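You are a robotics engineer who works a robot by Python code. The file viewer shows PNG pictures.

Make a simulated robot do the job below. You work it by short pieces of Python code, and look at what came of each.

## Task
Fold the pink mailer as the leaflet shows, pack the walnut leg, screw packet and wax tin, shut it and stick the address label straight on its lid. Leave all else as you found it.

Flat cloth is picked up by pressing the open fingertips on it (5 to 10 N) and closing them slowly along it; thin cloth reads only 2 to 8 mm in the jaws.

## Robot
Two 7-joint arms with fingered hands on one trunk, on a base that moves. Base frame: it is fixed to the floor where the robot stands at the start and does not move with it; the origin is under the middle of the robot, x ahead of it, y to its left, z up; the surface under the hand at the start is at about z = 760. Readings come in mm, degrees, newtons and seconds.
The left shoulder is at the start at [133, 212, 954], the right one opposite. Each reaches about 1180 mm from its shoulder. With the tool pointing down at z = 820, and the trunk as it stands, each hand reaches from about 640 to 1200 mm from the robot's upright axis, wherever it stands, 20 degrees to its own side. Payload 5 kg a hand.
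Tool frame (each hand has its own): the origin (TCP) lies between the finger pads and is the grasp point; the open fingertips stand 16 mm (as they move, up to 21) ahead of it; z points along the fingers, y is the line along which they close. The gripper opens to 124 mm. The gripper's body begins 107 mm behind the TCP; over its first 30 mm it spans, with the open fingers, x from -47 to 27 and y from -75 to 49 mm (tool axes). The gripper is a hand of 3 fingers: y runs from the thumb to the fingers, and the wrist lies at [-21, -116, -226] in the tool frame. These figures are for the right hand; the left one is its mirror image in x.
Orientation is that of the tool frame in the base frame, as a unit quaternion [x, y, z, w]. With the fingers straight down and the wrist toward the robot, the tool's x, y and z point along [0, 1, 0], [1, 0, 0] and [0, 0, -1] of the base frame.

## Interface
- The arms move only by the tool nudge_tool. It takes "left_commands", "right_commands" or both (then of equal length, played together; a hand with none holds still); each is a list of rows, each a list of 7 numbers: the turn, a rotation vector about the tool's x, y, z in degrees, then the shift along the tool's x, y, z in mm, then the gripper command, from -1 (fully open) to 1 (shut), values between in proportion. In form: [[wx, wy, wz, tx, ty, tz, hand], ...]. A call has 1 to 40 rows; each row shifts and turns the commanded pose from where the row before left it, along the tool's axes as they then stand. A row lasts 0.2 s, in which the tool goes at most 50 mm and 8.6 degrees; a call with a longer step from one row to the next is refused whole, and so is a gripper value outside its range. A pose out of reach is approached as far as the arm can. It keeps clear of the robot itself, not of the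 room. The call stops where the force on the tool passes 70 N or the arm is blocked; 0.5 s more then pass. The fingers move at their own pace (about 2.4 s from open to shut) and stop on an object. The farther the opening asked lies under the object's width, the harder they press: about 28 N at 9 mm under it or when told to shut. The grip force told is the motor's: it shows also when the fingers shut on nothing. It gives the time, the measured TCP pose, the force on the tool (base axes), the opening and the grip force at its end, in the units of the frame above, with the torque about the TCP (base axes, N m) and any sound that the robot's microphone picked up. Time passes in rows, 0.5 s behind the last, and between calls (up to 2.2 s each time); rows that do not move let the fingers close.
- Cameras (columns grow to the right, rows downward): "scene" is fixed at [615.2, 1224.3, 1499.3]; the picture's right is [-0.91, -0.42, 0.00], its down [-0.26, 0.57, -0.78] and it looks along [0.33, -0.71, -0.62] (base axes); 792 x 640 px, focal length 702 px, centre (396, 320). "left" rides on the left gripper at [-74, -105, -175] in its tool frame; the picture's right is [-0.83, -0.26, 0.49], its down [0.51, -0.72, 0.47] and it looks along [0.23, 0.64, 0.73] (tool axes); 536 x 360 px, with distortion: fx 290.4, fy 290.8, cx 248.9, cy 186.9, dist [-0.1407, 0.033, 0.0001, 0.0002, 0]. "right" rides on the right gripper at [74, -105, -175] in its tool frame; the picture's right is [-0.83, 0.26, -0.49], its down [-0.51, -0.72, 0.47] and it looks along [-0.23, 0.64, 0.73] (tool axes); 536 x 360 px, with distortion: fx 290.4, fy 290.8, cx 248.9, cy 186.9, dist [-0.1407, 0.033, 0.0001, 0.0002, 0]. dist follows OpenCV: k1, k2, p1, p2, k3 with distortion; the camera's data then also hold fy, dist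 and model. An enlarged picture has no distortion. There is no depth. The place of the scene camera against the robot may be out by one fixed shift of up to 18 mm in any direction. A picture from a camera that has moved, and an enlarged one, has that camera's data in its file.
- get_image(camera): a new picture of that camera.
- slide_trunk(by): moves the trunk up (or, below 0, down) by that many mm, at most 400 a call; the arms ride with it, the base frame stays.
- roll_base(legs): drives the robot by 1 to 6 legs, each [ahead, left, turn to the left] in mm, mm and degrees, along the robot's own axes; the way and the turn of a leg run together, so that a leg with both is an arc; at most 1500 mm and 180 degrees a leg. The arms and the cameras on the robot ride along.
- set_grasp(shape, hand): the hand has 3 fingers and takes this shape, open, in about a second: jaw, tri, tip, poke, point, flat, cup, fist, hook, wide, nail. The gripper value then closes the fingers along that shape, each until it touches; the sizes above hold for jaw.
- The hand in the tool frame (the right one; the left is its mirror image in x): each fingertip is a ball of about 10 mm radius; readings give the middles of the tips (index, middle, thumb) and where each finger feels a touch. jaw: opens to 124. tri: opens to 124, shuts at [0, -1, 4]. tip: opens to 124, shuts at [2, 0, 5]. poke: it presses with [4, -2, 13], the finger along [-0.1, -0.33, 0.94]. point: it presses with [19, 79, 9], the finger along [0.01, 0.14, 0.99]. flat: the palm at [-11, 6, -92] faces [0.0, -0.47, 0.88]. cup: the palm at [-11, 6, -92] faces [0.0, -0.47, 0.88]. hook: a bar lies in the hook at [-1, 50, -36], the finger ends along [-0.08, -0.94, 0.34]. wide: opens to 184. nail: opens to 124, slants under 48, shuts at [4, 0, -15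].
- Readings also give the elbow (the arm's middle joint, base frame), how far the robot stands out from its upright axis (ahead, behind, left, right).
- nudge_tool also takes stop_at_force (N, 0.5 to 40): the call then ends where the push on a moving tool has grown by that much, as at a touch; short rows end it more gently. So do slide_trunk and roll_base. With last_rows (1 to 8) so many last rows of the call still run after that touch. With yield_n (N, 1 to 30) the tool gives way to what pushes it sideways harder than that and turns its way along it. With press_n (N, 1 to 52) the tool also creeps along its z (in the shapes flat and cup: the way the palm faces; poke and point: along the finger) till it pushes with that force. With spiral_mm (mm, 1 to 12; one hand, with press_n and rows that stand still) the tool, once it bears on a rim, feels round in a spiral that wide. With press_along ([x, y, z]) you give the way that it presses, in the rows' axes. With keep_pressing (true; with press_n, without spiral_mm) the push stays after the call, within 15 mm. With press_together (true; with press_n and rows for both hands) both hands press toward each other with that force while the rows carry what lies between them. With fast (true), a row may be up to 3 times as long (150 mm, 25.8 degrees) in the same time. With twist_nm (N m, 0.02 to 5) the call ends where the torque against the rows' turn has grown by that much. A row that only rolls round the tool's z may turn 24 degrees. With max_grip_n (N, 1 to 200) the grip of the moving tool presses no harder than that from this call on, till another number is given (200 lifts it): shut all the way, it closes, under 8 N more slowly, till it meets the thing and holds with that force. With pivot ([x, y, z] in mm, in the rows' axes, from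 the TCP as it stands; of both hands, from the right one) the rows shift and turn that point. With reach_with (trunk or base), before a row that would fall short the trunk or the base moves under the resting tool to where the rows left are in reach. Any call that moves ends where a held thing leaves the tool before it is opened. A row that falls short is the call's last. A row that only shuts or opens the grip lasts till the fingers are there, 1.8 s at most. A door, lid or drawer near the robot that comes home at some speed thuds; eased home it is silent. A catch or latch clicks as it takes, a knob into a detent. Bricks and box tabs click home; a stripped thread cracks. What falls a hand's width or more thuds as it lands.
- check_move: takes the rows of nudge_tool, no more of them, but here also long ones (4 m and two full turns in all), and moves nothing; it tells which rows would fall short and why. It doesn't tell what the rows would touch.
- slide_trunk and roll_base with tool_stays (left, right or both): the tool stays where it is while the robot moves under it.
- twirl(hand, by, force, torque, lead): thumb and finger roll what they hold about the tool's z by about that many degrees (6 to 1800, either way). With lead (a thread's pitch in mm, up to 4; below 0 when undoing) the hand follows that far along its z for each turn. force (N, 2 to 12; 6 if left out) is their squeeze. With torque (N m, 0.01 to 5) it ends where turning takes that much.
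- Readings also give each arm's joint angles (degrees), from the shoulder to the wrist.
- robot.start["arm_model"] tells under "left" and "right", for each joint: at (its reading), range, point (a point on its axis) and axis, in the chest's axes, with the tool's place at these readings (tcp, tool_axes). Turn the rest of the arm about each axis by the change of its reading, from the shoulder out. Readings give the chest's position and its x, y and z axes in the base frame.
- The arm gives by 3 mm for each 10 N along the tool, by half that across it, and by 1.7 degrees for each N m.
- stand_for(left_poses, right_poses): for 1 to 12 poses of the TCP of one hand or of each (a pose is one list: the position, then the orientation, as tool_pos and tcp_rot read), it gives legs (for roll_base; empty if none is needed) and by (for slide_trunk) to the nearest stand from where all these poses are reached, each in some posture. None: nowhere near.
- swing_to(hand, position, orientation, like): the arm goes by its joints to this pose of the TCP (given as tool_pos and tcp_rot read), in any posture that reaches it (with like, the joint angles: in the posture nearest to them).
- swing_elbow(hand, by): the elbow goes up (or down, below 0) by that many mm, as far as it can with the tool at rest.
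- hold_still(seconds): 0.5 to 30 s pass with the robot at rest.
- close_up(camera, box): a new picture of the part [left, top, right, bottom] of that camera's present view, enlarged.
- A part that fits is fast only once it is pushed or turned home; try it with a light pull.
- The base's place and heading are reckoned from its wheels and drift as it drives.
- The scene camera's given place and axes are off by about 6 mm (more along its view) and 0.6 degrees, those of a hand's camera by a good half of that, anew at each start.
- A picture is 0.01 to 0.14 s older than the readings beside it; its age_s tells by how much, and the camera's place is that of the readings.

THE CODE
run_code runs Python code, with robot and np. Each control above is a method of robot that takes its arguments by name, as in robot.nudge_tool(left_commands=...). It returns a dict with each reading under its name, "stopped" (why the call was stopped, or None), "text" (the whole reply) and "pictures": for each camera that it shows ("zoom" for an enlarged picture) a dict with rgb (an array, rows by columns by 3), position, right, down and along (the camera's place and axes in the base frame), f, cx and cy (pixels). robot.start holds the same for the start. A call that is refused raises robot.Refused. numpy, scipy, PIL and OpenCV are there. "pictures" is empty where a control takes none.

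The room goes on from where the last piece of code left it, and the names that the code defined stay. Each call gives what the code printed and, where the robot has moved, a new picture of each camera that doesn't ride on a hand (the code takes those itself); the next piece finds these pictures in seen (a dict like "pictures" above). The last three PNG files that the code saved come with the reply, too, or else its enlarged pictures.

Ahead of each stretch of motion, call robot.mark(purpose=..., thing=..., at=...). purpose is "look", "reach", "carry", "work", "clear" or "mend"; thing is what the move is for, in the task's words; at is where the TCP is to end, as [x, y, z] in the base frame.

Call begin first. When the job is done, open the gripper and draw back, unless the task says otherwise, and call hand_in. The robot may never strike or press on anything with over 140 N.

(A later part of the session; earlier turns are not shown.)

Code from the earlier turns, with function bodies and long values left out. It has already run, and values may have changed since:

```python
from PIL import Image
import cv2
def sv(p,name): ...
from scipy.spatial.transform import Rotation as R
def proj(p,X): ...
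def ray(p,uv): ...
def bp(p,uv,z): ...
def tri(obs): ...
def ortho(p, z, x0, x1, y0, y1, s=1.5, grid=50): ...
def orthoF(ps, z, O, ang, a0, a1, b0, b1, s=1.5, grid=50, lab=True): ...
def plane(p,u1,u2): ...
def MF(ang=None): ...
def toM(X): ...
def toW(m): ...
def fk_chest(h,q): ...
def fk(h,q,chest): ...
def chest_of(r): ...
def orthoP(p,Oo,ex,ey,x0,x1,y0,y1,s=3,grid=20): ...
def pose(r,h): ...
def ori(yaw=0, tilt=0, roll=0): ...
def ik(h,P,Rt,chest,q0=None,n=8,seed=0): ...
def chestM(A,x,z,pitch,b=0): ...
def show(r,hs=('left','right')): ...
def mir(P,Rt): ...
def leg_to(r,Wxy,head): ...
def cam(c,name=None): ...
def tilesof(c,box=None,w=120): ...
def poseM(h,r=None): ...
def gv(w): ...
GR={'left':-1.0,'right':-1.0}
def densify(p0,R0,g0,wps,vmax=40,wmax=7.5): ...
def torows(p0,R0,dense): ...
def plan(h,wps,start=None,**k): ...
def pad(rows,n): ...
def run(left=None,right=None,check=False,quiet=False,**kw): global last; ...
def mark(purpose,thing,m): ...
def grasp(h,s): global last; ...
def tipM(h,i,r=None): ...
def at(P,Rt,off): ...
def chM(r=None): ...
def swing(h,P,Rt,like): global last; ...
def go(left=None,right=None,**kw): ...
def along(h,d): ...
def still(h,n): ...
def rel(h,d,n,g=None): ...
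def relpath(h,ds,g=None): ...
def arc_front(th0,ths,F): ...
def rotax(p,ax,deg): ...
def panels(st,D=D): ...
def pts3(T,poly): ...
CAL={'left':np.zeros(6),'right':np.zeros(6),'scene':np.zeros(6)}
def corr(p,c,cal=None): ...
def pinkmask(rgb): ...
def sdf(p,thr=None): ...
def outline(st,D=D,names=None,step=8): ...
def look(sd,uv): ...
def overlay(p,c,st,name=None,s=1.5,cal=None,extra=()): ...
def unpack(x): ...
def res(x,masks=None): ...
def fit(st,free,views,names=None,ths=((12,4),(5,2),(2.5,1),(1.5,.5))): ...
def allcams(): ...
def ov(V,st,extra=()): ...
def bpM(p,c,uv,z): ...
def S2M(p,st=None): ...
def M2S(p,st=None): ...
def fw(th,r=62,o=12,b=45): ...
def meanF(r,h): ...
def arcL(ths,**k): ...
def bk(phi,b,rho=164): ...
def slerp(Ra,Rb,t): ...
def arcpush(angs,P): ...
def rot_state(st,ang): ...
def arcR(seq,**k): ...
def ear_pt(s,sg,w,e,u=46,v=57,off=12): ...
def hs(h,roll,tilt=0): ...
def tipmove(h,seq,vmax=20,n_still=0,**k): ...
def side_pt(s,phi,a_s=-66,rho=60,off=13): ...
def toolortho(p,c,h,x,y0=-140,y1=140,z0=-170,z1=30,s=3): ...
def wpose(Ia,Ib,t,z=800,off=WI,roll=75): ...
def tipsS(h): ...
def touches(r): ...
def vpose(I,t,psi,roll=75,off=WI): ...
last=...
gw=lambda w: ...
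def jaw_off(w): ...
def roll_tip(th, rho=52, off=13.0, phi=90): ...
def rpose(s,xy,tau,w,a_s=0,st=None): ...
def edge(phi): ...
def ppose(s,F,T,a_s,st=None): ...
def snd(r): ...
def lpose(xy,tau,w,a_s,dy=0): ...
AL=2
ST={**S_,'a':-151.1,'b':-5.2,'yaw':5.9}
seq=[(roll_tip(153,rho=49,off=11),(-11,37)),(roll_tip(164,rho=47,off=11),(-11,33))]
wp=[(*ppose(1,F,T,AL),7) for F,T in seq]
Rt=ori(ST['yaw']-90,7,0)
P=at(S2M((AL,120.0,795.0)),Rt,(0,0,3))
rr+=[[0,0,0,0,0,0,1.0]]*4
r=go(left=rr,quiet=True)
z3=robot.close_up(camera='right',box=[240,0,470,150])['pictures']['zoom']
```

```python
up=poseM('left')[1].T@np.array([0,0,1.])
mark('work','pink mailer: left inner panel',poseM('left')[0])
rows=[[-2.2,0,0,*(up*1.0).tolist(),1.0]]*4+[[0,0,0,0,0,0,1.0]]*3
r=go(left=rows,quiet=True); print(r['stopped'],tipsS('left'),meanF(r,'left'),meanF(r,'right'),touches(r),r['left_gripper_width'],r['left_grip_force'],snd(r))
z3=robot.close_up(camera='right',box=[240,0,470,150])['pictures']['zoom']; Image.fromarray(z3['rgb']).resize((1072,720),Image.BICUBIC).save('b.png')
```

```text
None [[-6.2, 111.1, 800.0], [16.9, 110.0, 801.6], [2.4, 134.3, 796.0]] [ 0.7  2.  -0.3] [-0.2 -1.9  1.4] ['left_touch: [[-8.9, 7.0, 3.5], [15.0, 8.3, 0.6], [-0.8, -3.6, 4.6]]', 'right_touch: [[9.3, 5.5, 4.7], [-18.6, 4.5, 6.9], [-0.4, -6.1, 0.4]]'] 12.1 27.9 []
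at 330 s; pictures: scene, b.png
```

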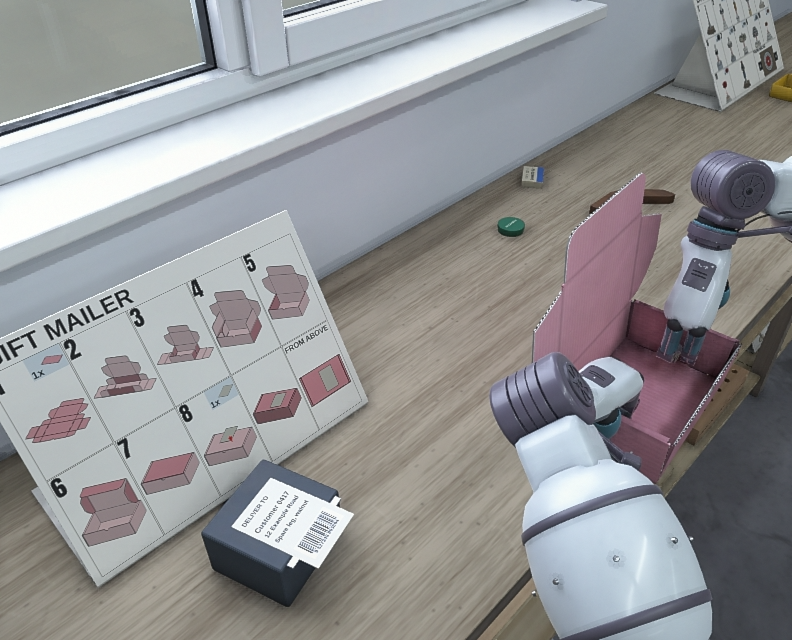

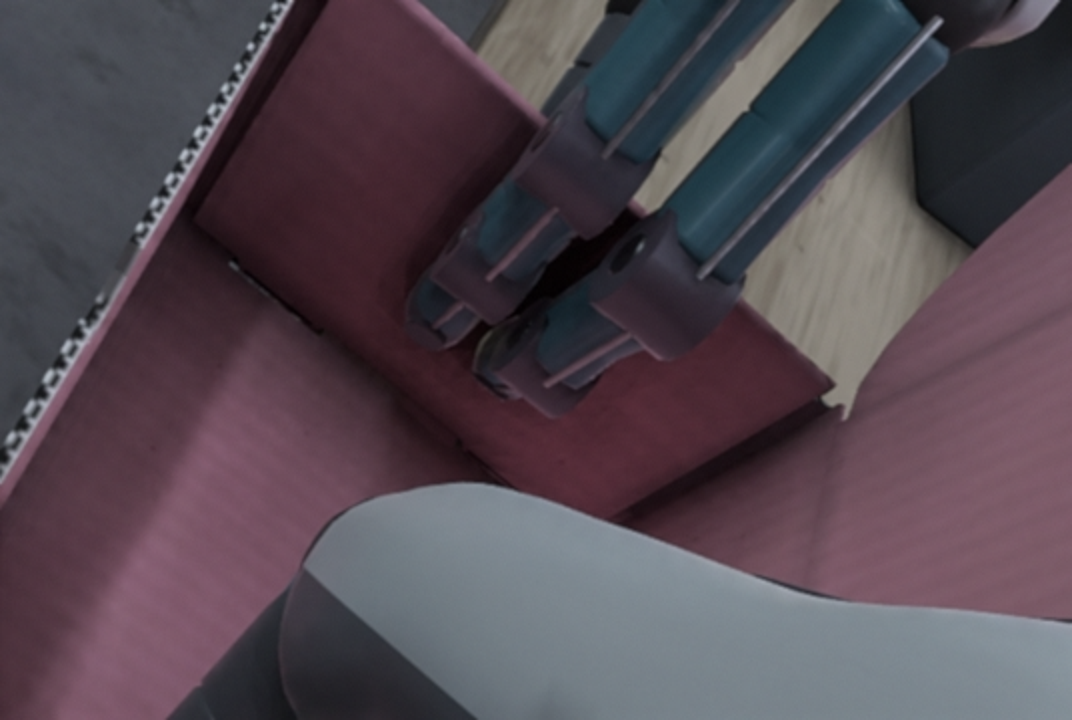

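```python
p0,R0=poseM('left'); Qs=R.from_euler('z',ST['yaw'],degrees=True).as_matrix()
Rt=ori(ST['yaw']-90,-13,0); c=p0+R0@np.array([0,0,3.])
P=at(c+Qs@np.array([0,0.5,-7.5]),Rt,(0,0,3))
mark('work','pink mailer: left inner panel',P)
rr=plan('left',[(P,Rt,1.0,1.0)],wmax=3)
r=go(left=rr+still('left',2),quiet=True); print(len(rr),r['stopped'],tipsS('left'),meanF(r,'left'),meanF(r,'right'),touches(r),r['left_gripper_width'],r['left_grip_force'],snd(r))
z3=robot.close_up(camera='right',box=[260,20,400,120])['pictures']['zoom']; Image.fromarray(z3['rgb']).resize((1072,720),Image.BICUBIC).save('b.png')
```

```text
10 None [[-7.2, 108.8, 793.9], [18.7, 107.8, 795.8], [2.2, 133.0, 800.3]] [-0.4 -0.2  8.5] [-0.6 -1.6  0.1] ['left_touch: [[-9.5, 5.0, 2.9], [15.3, 4.1, 2.8], [-1.6, -5.1, 1.3]]', 'right_touch: [[8.7, 5.7, 4.9], [-16.9, 4.9, 7.3], [0.3, -6.0, -0.2]]'] 12.7 28.2 []
at 332 s; pictures: scene, b.png
```

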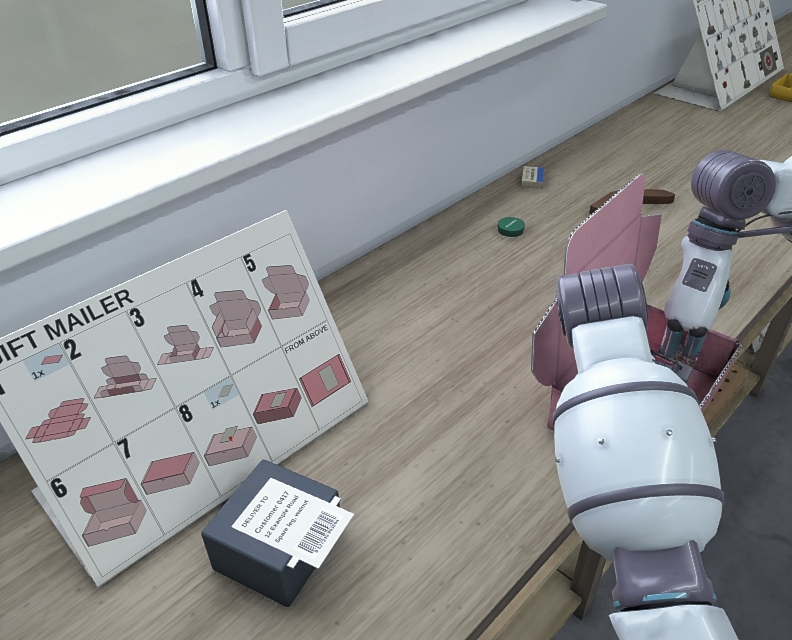

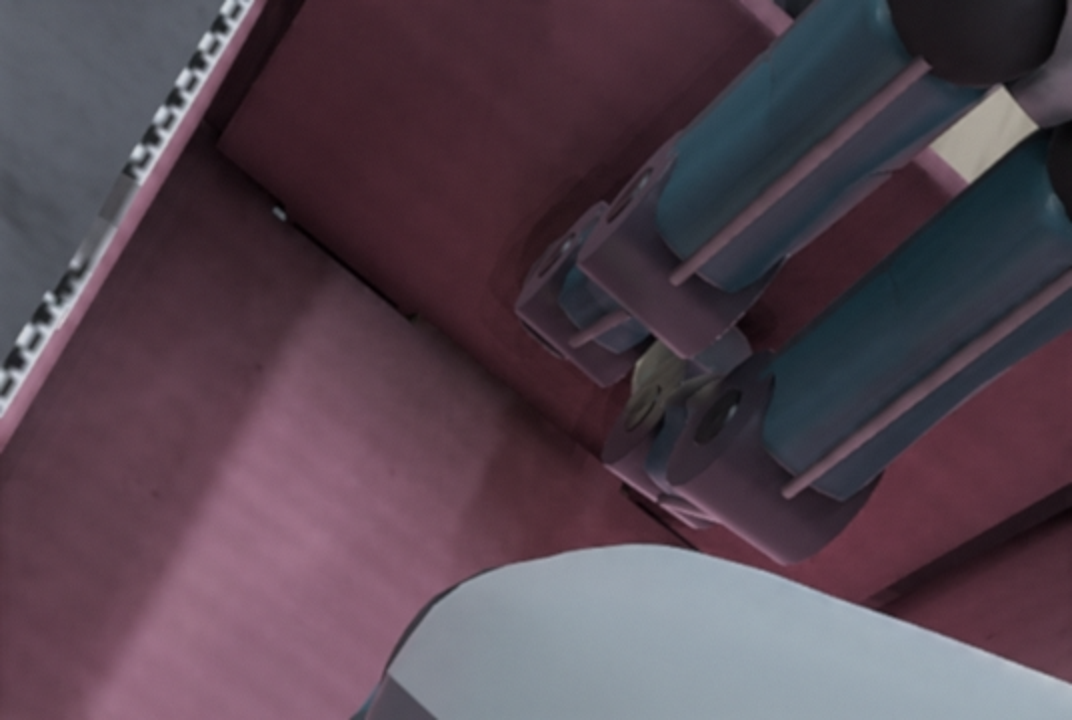

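```python
p0,R0=poseM('left')
Rt=ori(ST['yaw']-90,-22,0); c=p0+R0@np.array([0,0,3.])
P=at(c+Qs@np.array([0,0,-3.5]),Rt,(0,0,3))
rr=plan('left',[(P,Rt,1.0,1.0)],wmax=2.5)
r=go(left=rr+still('left',3),quiet=True); print(len(rr),r['stopped'],tipsS('left'),meanF(r,'left'),meanF(r,'right'),touches(r),r['left_gripper_width'],r['left_grip_force'],r['left_ft_torque'],snd(r))
z3=robot.close_up(camera='right',box=[260,20,400,120])['pictures']['zoom']; Image.fromarray(z3['rgb']).resize((1072,720),Image.BICUBIC).save('b.png')
cam('left','a.png')
```

```text
4 None [[-7.1, 109.3, 791.3], [16.9, 107.0, 790.6], [0.2, 133.3, 800.2]] [-1.1  0.2 14. ] [ 0.1 -2.   0.1] ['left_touch: [[-7.6, 5.5, 5.8], [19.9, 7.2, 10.0], [-1.5, -18.8, -28.3]]', 'right_touch: [[8.2, 5.1, 4.6], [-16.4, 5.3, 7.2], [-0.3, -5.4, -0.3]]'] 14.6 28.1 [-0.8, 0.3, -0.07] ['heard: click, click']
at 334 s; pictures: scene, b.png, a.png
```

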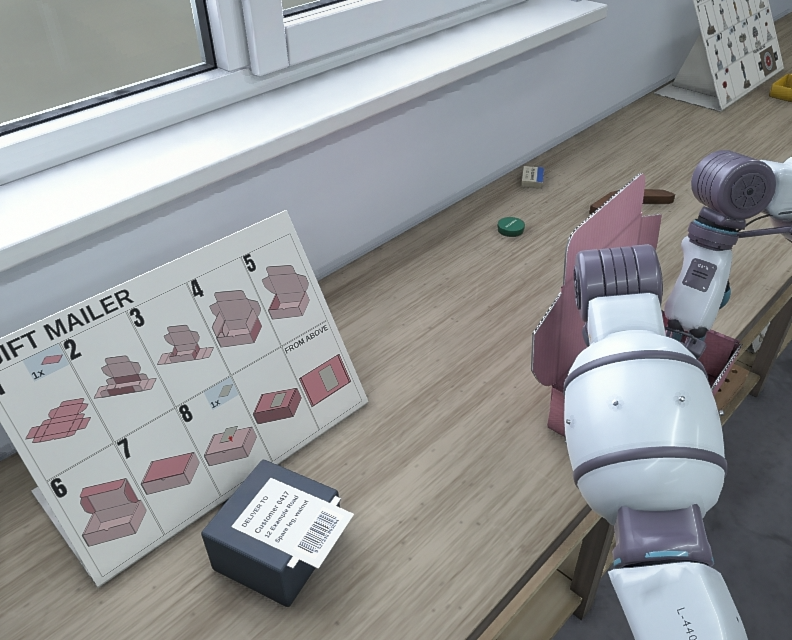

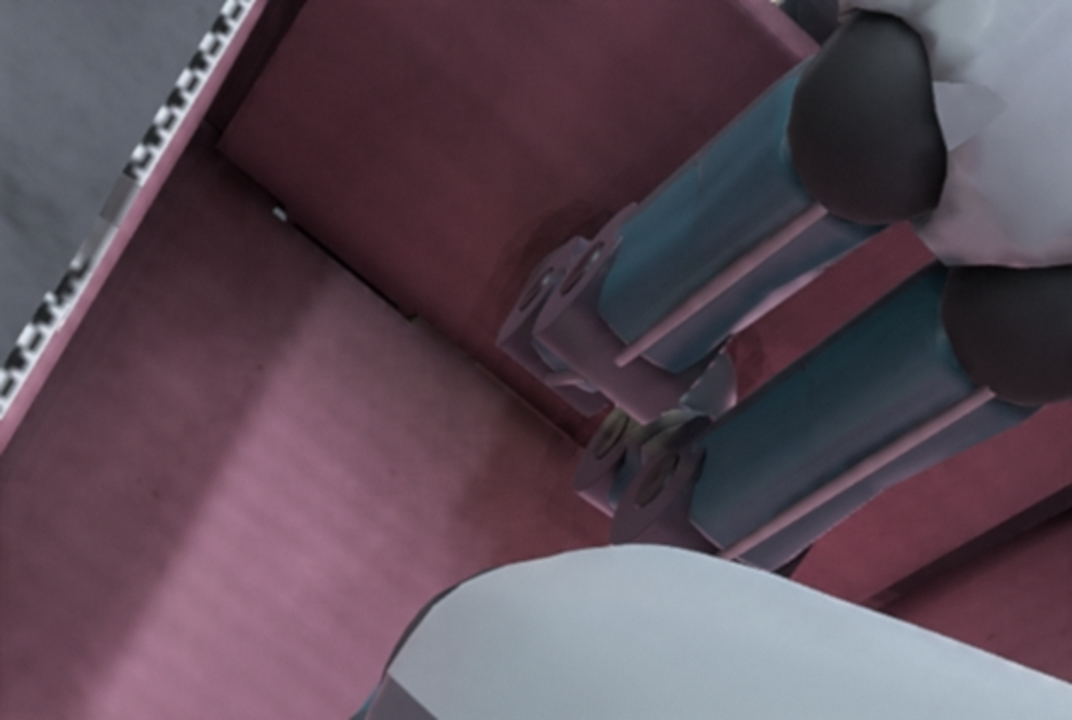

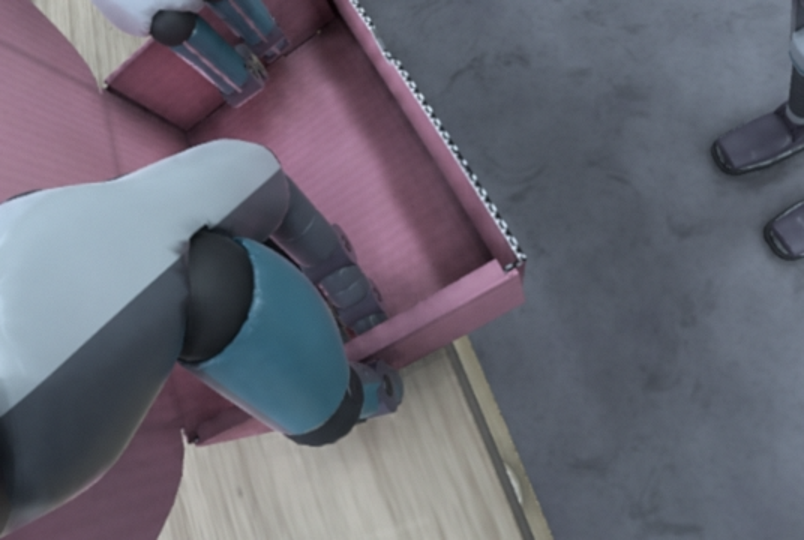

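```python
ST.update(iL=180,oL=90,efL=90,ekL=90,efR=90,ekR=90)
pl,Rl=poseM('left'); pr,Rr=poseM('right')
c=pl+Rl@np.array([0,0,3.])
Rl2=ori(ST['yaw']-90,-16,0)
mark('carry','pink mailer',pl+[215,-15,0])
# the left is commanded about 7 mm below its measured place
rl=plan('left',[(at(c+[0,0,7],Rl2,(0,0,3)),Rl2,1.0,2.5),(at(c+[0,0,17],Rl2,(0,0,3)),Rl2,1.0,4)],wmax=3)
rr=still('right',3)+rel('right',(0,0,10),3)
print(len(rl),len(rr))
r=go(rl,rr); print(tipsS('left'),tipsS('right'),snd(r))
```

```text
6 6
t 336.1 stopped: None
left M [-162.6  115.7  808.1] y [ 0.1  -0.95 -0.29] z [-0.03  0.29 -0.96] F [ 1.1  1.  -0.1] w 12.3 gf 27.7 q [79, 30, -42, 98, 67, -97, -36]
right M [-156.  -129.4  804.5] y [-0.11  0.95 -0.28] z [ 0.03 -0.28 -0.96] F [-0.8 -0.6  0.2] w 13.2 gf 28.0 q [90, 38, -59, 95, 81, -88, -48]
  | left_touch: [[-7.7, 5.9, 4.7], [15.2, 5.5, 4.3], [-0.7, -6.5, -0.4]]
  | right_touch: [[8.5, 4.7, 4.5], [-17.9, 5.4, 6.4], [0.2, -6.6, 0.3]]
  | left joints allow a turn about the tool's z of: [150.0, -100.0]
  | right joints allow a turn about the tool's z of: [120.0, -140.0]
[[-6.8, 110.4, 801.7], [16.0, 109.2, 802.3], [0.1, 134.1, 810.0]] [[-27.0, -112.9, 796.6], [-3.3, -112.6, 801.5], [-17.1, -136.3, 806.2]] []
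at 336 s; pictures: scene
```

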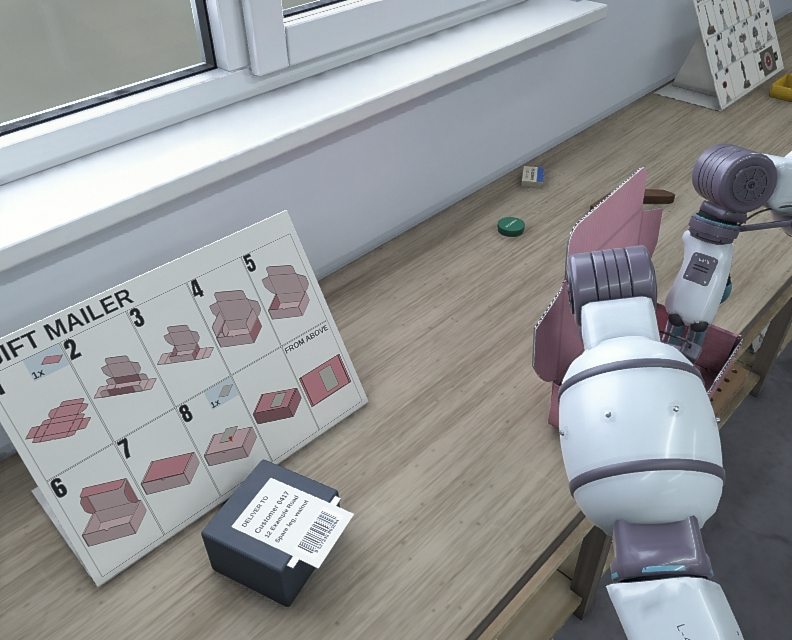

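```python
print(CAL)
zs=robot.close_up(camera='scene',box=[470,140,690,318])['pictures']['zoom']
zl=robot.close_up(camera='scene',box=[190,450,380,604])['pictures']['zoom']
Image.fromarray(zs['rgb']).save('a.png'); Image.fromarray(zl['rgb']).save('b.png')
zf=robot.close_up(camera='scene',box=[240,330,380,450])['pictures']['zoom']; Image.fromarray(zf['rgb']).save('c.png')
ZS0,ZL0=zs,zl
```

```text
{'left': array([-2.80559215e+00,  4.09486180e+00, -3.90168762e+00, -4.77198421e-01,
        1.52721779e-03, -3.76036535e-01]), 'right': array([ 2.90607005,  0.16878726,  1.29139145, -0.17450065, -0.19397427,
       -0.0476183 ]), 'scene': array([  5.44268759, -11.09088585,  -0.47872771,  -0.20785908,
        -0.3359825 ,   0.84736541])}
at 336 s; pictures: a.png, b.png, c.png
```

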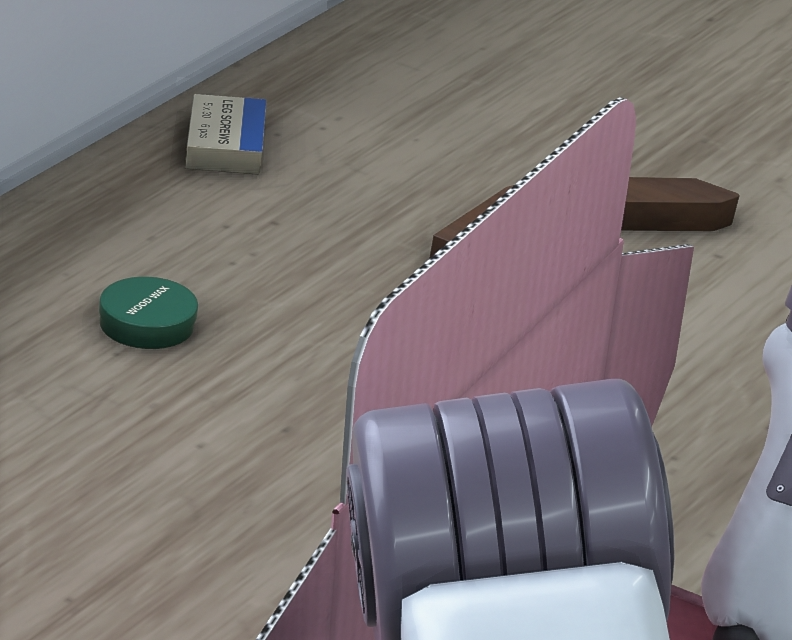

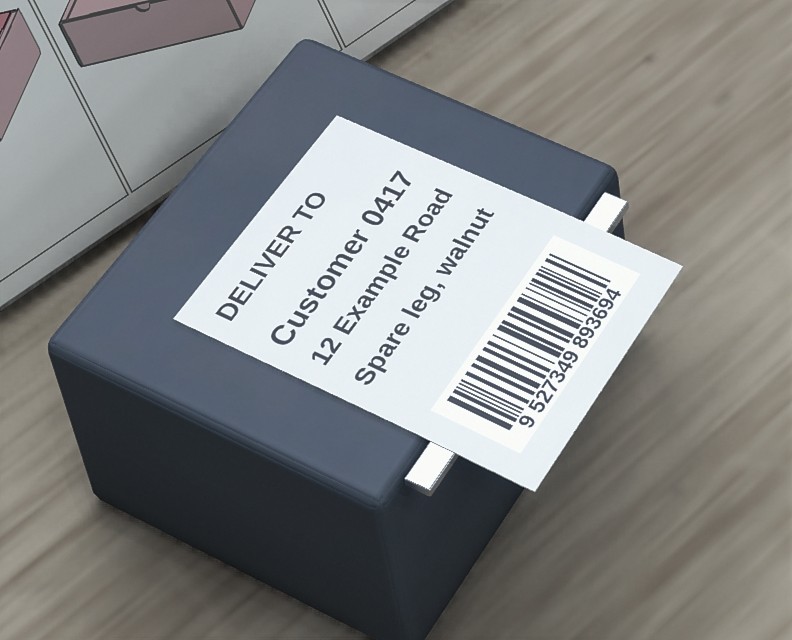

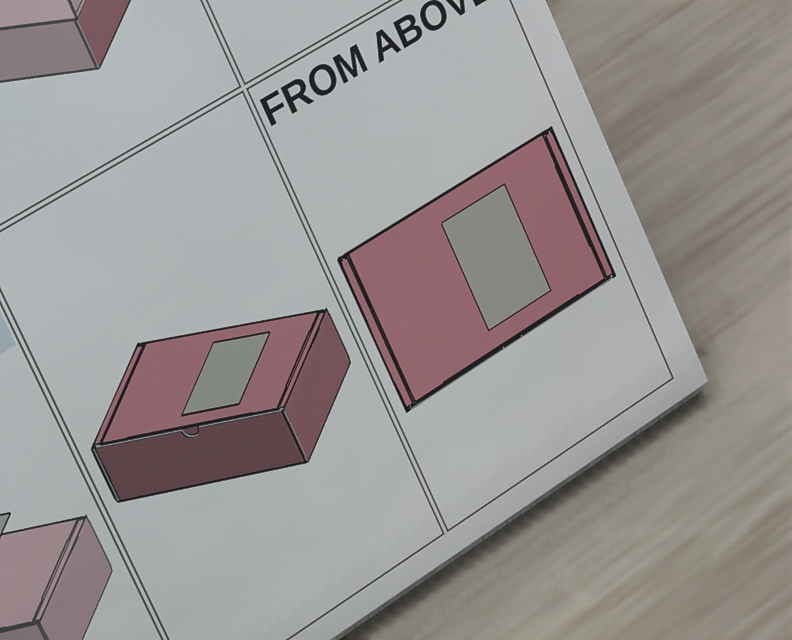

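```python
for nm,uv,z in [('wall1',(0,194),760),('wall2',(343,2),760),('pk_bl',(186,168),760),('pk_br',(261,174),760),('pk_tfl',(187,147),778),('pk_tfr',(263,152),778),('pk_tbl',(193,94),778),('pk_tbr',(267,99),778),('tin_top',(149,300),780),('tin_front',(148,348),760)]:
    print(nm,bpM(zs,'scene',uv,z).round(1))
for z in (840,850,860):
    print(z,[bpM(zl,'scene',uv,z).round(1).tolist() for uv in [(337,116),(174,319),(535,491),(683,267)]], 'top corner',bpM(zl,'scene',(50,343),z).round(1))
print('base corner',bpM(zl,'scene',(98,498),760).round(1))
H=cv2.getPerspectiveTransform(np.float32([(339,259),(551,128),(615,276),(407,411)]),np.float32([(81,126),(81,-126),(-81,-126),(-81,126)]))
print('leaflet label',cv2.perspectiveTransform(np.float32([[(442,223),(505,184),(551,290),(489,330)]]),H).round(1))
x,yb,hd=last['robot x, y, heading']; print(toM([x,yb,0]),hd)
leg=leg_to(last,toW([-682,-12,0]),-20.5); print(leg)
mark('carry','pink mailer',poseM('right')[0]+[188,-17,0])
r=robot.roll_base(legs=[leg]); last={**last,**r}; show(last,['left','right']); print(toM([*last['robot x, y, heading'][:2],0]),last['robot x, y, heading'],snd(r))
```

```text
wall1 [ 437.9 -314.7  760. ]
wall2 [ 442.6 -681.6  760. ]
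pk_bl [ 376.5 -418.   760. ]
pk_br [ 338.7 -443.2  760. ]
pk_tfl [ 373.  -411.5  778. ]
pk_tfr [ 335.9 -437.8  778. ]
pk_tbl [ 413.  -470.6  778. ]
pk_tbr [ 375.3 -496.7  778. ]
tin_top [ 277.9 -251.2  780. ]
tin_front [ 266.2 -238.   760. ]
840 [[68.8, 489.9, 840.0], [45.4, 561.9, 840.0], [-63.1, 526.9, 840.0], [-40.0, 455.0, 840.0]] top corner [ 62.8 589.5 840. ]
850 [[61.5, 493.8, 850.0], [38.4, 564.8, 850.0], [-68.5, 530.3, 850.0], [-45.7, 459.5, 850.0]] top corner [ 55.6 591.9 850. ]
860 [[54.1, 497.8, 860.0], [31.5, 567.6, 860.0], [-73.8, 533.7, 860.0], [-51.4, 464.0, 860.0]] top corner [ 48.4 594.4 860. ]
base corner [ 66.8 588.6 760. ]
leaflet label [[[ 57.7  17.1]
  [ 57.6 -58.4]
  [-57.5 -58.1]
  [-57.5  17.2]]]
[-877.46542185    4.27591693    0.        ] -20.7
[195.49363020542629, -15.93474888282866, 0.1999999999999993]
t 338.3 stopped: None
left M [ 31.4 104.7 807.7] y [ 0.1  -0.95 -0.29] z [-0.04  0.29 -0.96] F [ 0.5  1.5 -0.4] w 12.3 gf 27.4 q [79, 30, -42, 98, 67, -97, -36]
right M [  40.5 -139.   803.9] y [-0.12  0.95 -0.28] z [ 0.03 -0.27 -0.96] F [-0.4 -0.1  0.6] w 13.2 gf 27.8 q [90, 38, -59, 95, 81, -88, -48]
  | left_touch: [[-8.1, 6.1, 4.5], [15.1, 6.2, 4.8], [-0.6, -6.9, -0.5]]
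  | right_touch: [[8.6, 5.4, 5.1], [-17.9, 4.8, 7.6], [0.5, -5.7, 0.2]]
[-680.31029546   -8.4871603     0.        ] [102.8, 593.3, -20.5] []
at 338 s; pictures: scene
```

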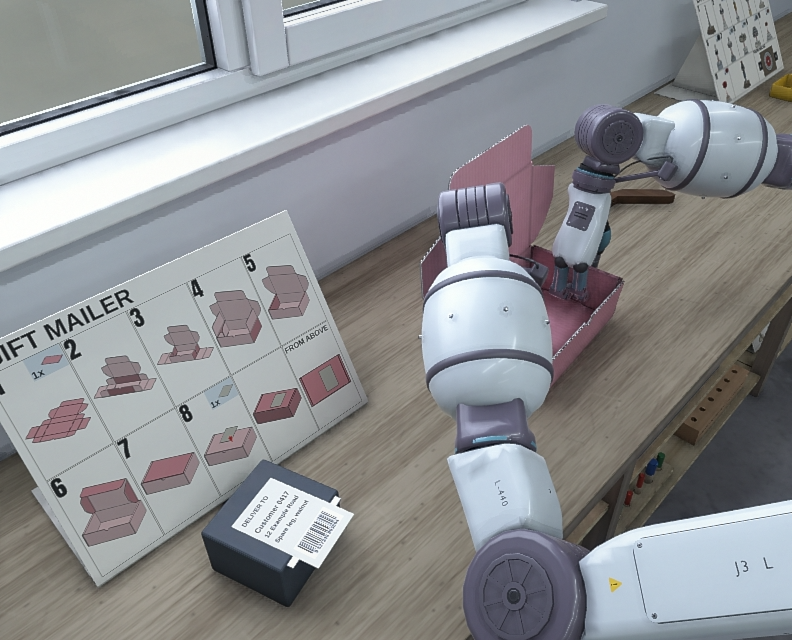

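```python
pl,Rl=poseM('left'); pr,Rr=poseM('right')
C0=np.array([44.5,-15,0]); C1=np.array([66,-15,0]); dyaw=-6.1
def xf(P,Rt,t,dz):
    Q=R.from_euler('z',dyaw*t,degrees=True).as_matrix(); return C0+(C1-C0)*t+Q@(P-C0)+[0,0,dz],Q@Rt
ts=[(0.25,0),(0.5,0),(0.75,-1),(1,-4),(1,-7),(1,-10),(1,-12)]
rl=torows(pl,Rl,[(*xf(pl,Rl,t,dz),1.0) for t,dz in ts]); rr=torows(pr,Rr,[(*xf(pr,Rr,t,dz),1.0) for t,dz in ts])
mark('carry','pink mailer',xf(pr,Rr,1,-12)[0])
r=go(rl+still('left',1),rr+still('right',1)); print(snd(r))
ST.update(a=66,b=-15,yaw=0)
V=allcams(); S_=fit(ST,['a','b','yaw','f','k'],V[:2],ths=((12,4),(5,2),(2.5,1),(1.5,.5))); S1=fit(S_,['a','b','yaw'],V[2:],ths=((12,4),(5,2),(2.5,1),(1.5,.5)))
print(tipsS('left'),tipsS('right'))
ov(V,S_)
```

```text
t 340.0 stopped: None
left M [ 67.2 104.8 798.8] y [ 0.01 -0.96 -0.29] z [-0.01  0.29 -0.96] F [0.  1.6 4.3] w 12.1 gf 28.0 q [81, 28, -44, 90, 68, -97, -45]
right M [  48.3 -137.2  793.1] y [-0.01  0.96 -0.27] z [ 0.01 -0.27 -0.96] F [ 0.6 -0.4  4.1] w 13.2 gf 28.2 q [88, 37, -58, 94, 79, -85, -43]
  | left_touch: [[-8.0, 5.5, 5.4], [17.4, 6.7, 5.8], [-1.1, -6.1, 0.7]]
  | right_touch: [[9.1, 4.8, 5.3], [-17.6, 5.1, 6.6], [-0.6, -5.8, 0.2]]
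  | left joints allow a turn about the tool's z of: [140.0, -180.0]
  | right joints allow a turn about the tool's z of: [120.0, -140.0]
[]
fit {'a': 64.4, 'b': -14.7, 'yaw': 0.5, 'f': 90.1, 'k': 84.1} n 62 sd 0.79
fit {'a': 59.6, 'b': -9.5, 'yaw': 0.1} n 82 sd 0.85
[[-6.5, 108.7, 792.5], [16.3, 107.7, 793.0], [1.0, 132.8, 800.2]] [[-27.1, -112.1, 785.2], [-3.5, -111.7, 790.2], [-17.1, -135.4, 794.8]]
at 340 s; pictures: scene, a.png, b.png, c.png
```

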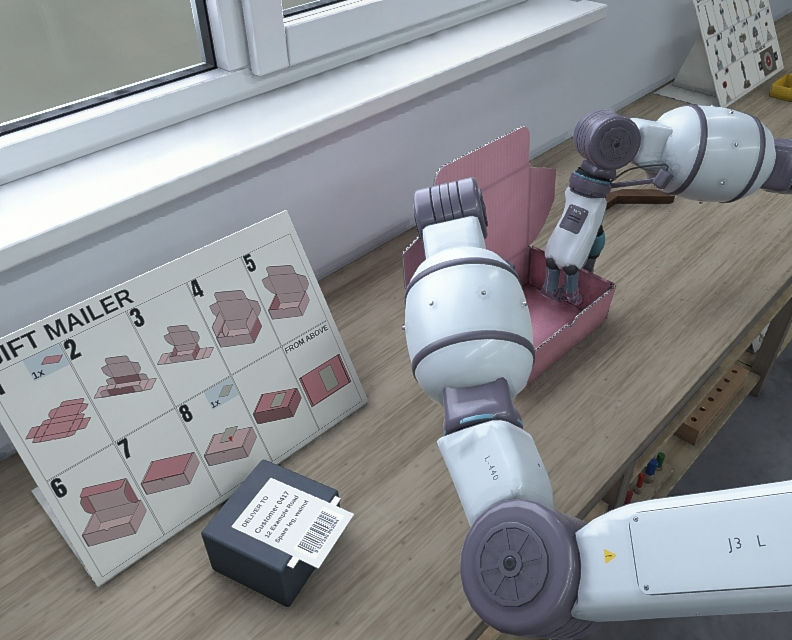

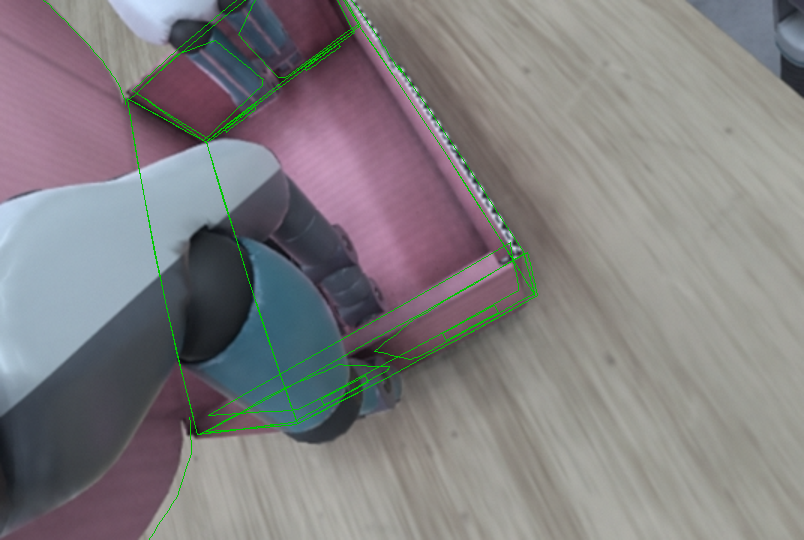

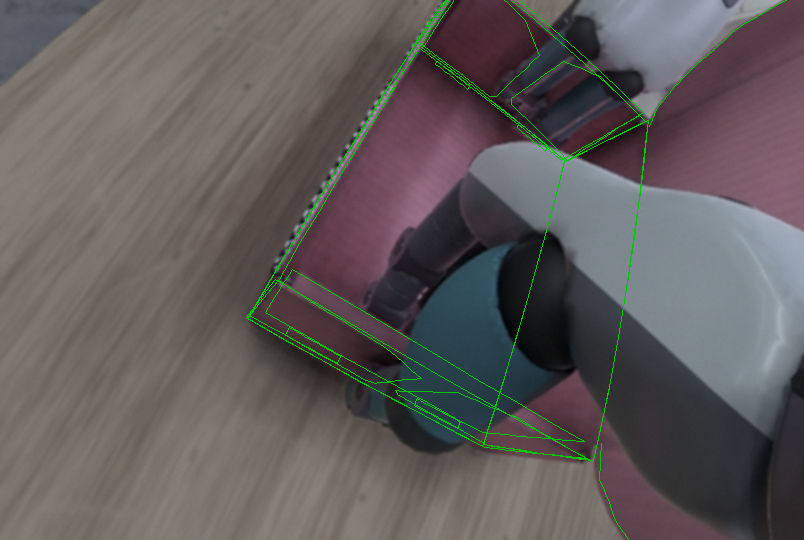

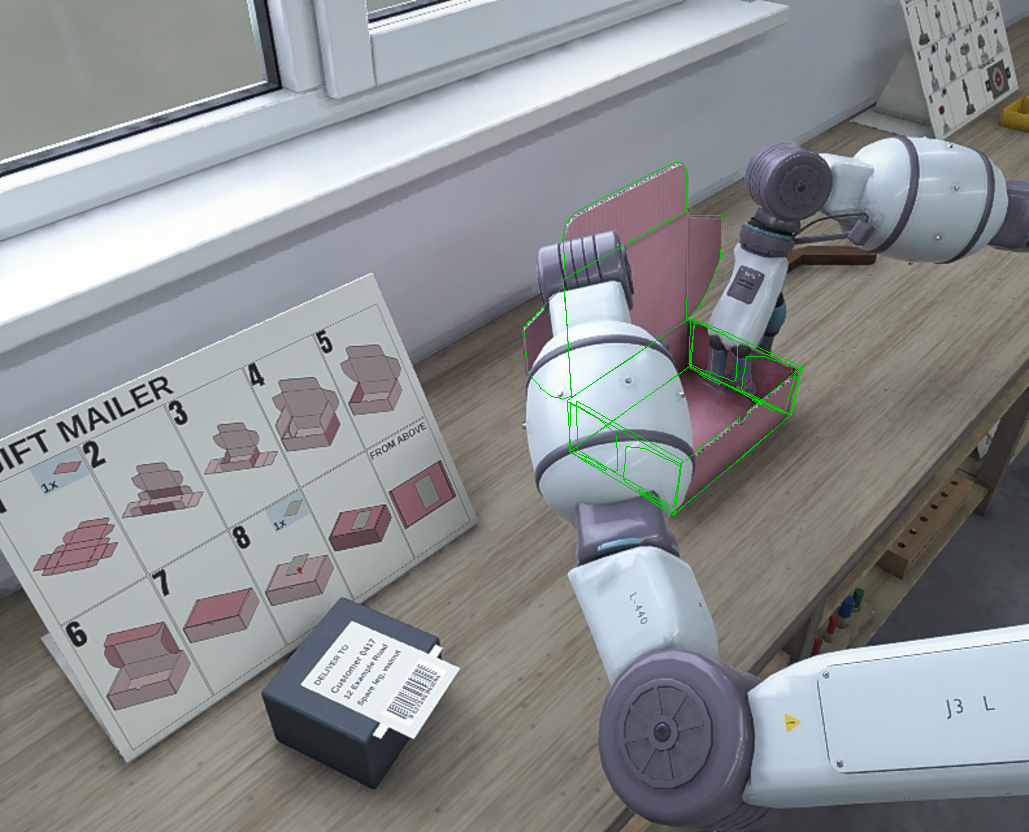

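```python
ST.update(a=65.0,b=-15.0,yaw=0.2,f=86.5,k=85.5)
pl,Rl=poseM('left'); Rl2=ori(ST['yaw']-90,-5,0); c=pl+Rl@np.array([0,0,3.])
mark('work','pink mailer: hold left wall',c)
r=go(left=plan('left',[(at(c+[0,0,1.5],Rl2,(0,0,3)),Rl2,1.0,3)],wmax=4),quiet=True,max_grip_n=5)
r=run(left=still('left',5),press_n=14,press_along=along('left',(0,0,-1)),keep_pressing=True,max_grip_n=200); print(snd(r))
def flap_pose(kind,thumb,tau,w,lat):
    # thumb: (a_s, distance along the outward direction) ; lat: the remaining coordinate
    t=np.radians(tau); e1=np.array([1.,0,0]); e2={'t':np.array([0,0,1.]),'R':np.array([0,-1.,0]),'L':np.array([0,1.,0])}[kind]
    yv=np.cos(t)*e1+np.sin(t)*e2; zv=np.sin(t)*e1-np.cos(t)*e2; Rs=np.stack([np.cross(yv,zv),yv,zv],1)
    Rt=R.from_euler('z',ST['yaw'],degrees=True).as_matrix()@Rs
    p=thumb[0]*e1+thumb[1]*e2+(np.array([0,lat,0]) if kind=='t' else np.array([0,0,lat]))
    return at(S2M(p),Rt,(0,-w/2-9.5,3)),Rt,gv(w)
pr,Rr=poseM('right')
R1=ori(90,0,0); pre=flap_pose('t',(45,975),58,112,-35); eng=flap_pose('t',(78,961),58,108,-35)
mark('reach','pink mailer: tuck flap',eng[0])
rr=[[0,0,0,0,0,0,gv(45)]]+plan('right',[(pr+[0,-2,25],slerp(Rr,R1,0.5),gv(45),18),(S2M((-22,-124,875)),R1,gv(50),30),(S2M((-35,-110,945)),slerp(R1,pre[1],0.45),gv(85),35),(*pre,35)]); rr[1][6]=gv(45)
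r=go(right=rr); print(len(rr),tipsS('right'),snd(r))
V=allcams(); S_=fit(ST,['a','b','yaw','k'],V[:2],ths=((12,4),(5,2),(2.5,1),(1.5,.5)))
ov(V,S_)
z=robot.close_up(camera='left',box=[70,0,270,134])['pictures']['zoom']; Image.fromarray(z['rgb']).resize((1072,720),Image.BICUBIC).save('a.png')
```

```text
t 342.2 stopped: None
left M [ 66.5 106.9 796.3] y [ 0.   -1.   -0.08] z [ 0.01  0.08 -1.  ] F [-0.6  6.6 13.7] w 12.1 gf 28.0 q [77, 29, -37, 91, 75, -91, -50]
  | left_mean force: [1.4, 4.88, 10.43]
  | left_still pressing with: 14
  | left_touch: [[-7.7, 5.7, 3.8], [14.5, 5.9, 3.2], [-1.6, -4.3, 0.6]]
  | right_mean force: [0.25, -2.45, 2.98]
  | right_touch: [[9.0, 5.5, 5.4], [-17.9, 5.7, 6.0], [0.3, -5.9, -0.3]]
  | left joints allow a turn about the tool's z of: [140.0, -130.0]
[]
t 348.5 stopped: None
right M [ 144.1  -49.  1030.7] y [0.53 0.01 0.85] z [ 0.85  0.   -0.53] F [-0.3 -0.6 -0.2] w 112.1 gf 0.1 q [58, 11, -28, 120, -27, -56, 37]
  | left_still pressing with: 14
  | left_touch: [[-9.5, 6.0, 4.3], [14.5, 6.2, 2.2], [-1.9, -4.6, 1.7]]
  | right joints allow a turn about the tool's z of: [130.0, -310.0]
20 [[117.9, -24.9, 1083.3], [118.0, -49.5, 1084.1], [46.5, -34.3, 972.3]] []
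fit {'a': 67.7, 'b': -19.3, 'yaw': 1.1, 'k': 85.4} n 35 sd 0.69
at 349 s; pictures: scene, b.png, c.png, a.png
```

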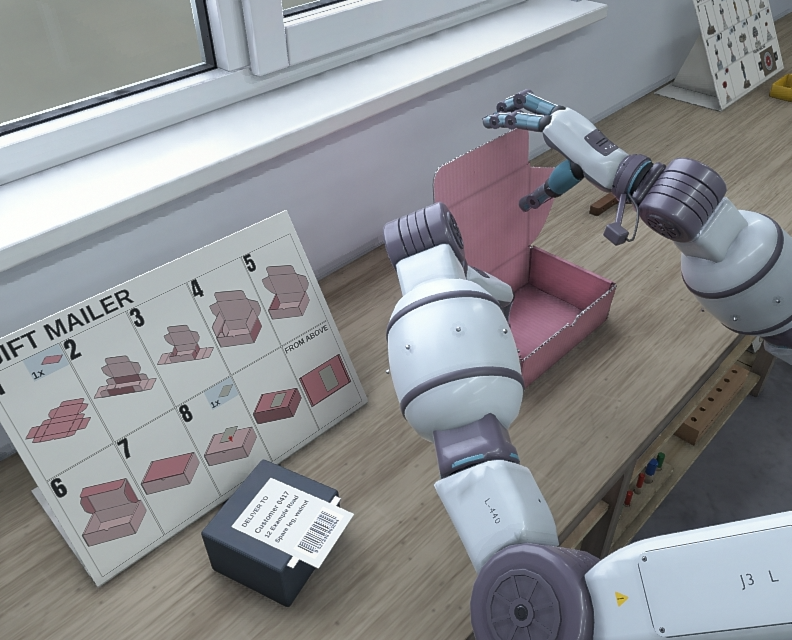

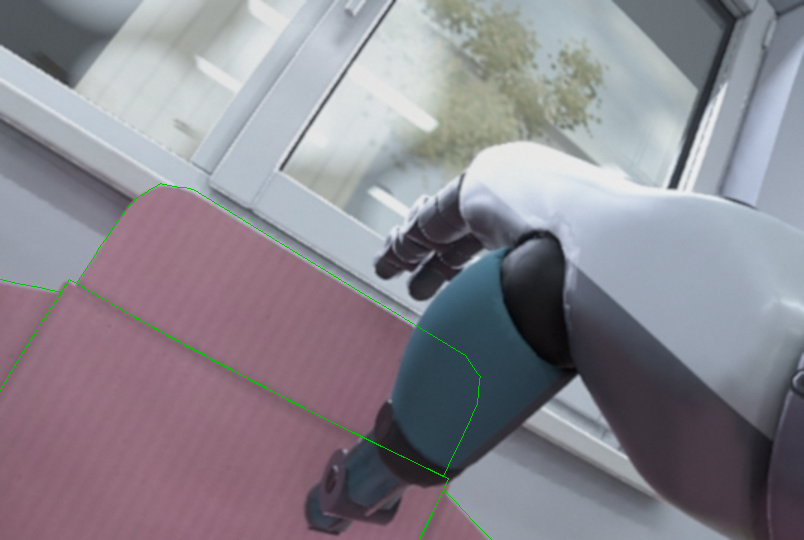

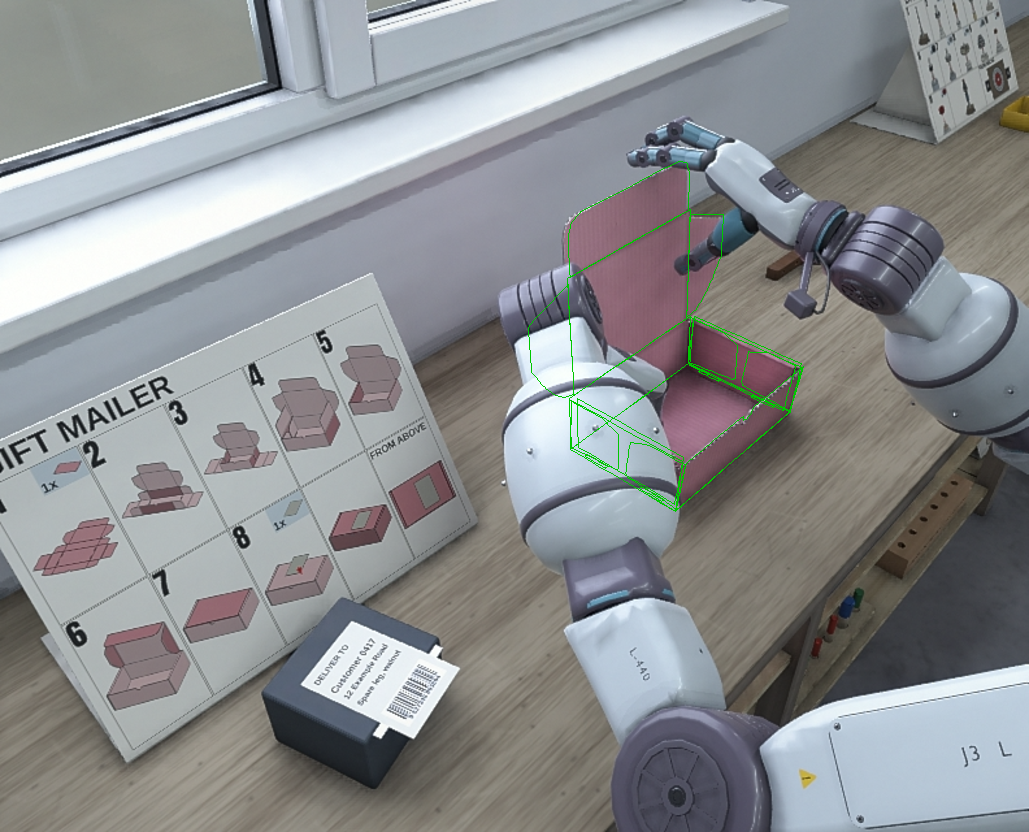

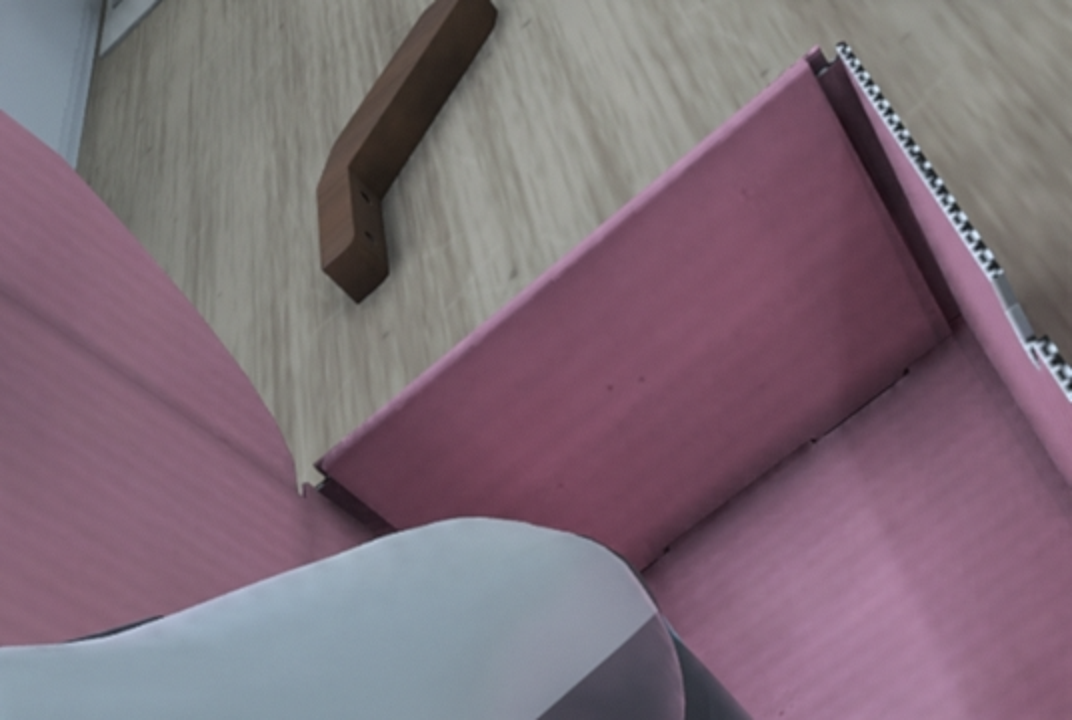

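```python
ST.update(a=66.0,b=-16.0,yaw=0.5)
def tip_pose(kind,tip,tau,w,lat):
    t=np.radians(tau); d=w+19
    return flap_pose(kind,(tip[0]-d*np.cos(t)-np.sin(t),tip[1]-d*np.sin(t)+np.cos(t)),tau,w,lat)
mark('work','pink mailer: tuck flap',flap_pose('t',(80,961),84,66,-35)[0])
wp=[(*flap_pose('t',(79,962),58,104,-35),16),(*flap_pose('t',(80,961),58,78,-35),4)]
wp+=[(*flap_pose('t',(80,961),ta,w,-35),8) for ta,w in ((65,75),(72,72),(79,69),(85,66))]
rr=plan('right',wp,wmax=4); rr+=[[0,0,0,0,0,0,rr[-1][6]]]*2
r=go(right=rr,quiet=True,max_grip_n=12); print(len(rr),r['stopped'],tipsS('right'),meanF(r,'right'),touches(r),r['right_gripper_width'],r['right_grip_force'])
V=allcams(); S_=fit({**ST,'t':32},['k','t'],V[1:],ths=((20,8),(12,4),(5,2),(2.5,1),(1.5,.5)))
ov(V,S_)
```

```text
17 None [[87.4, -25.5, 1048.0], [87.0, -49.6, 1046.9], [78.0, -34.7, 959.2]] [-3.3 -0.9  7.7] ['left_touch: [[-9.7, 5.9, 4.0], [14.8, 5.9, 4.2], [-2.3, -4.3, 1.0]]', 'right_touch: [[10.3, 44.0, -23.6], -, [5.5, -50.0, 15.9]]'] 67.7 0.0
fit {'k': 85.8, 't': 39.1} n 56 sd 0.82
at 352 s; pictures: scene, a.png, b.png, c.png
```

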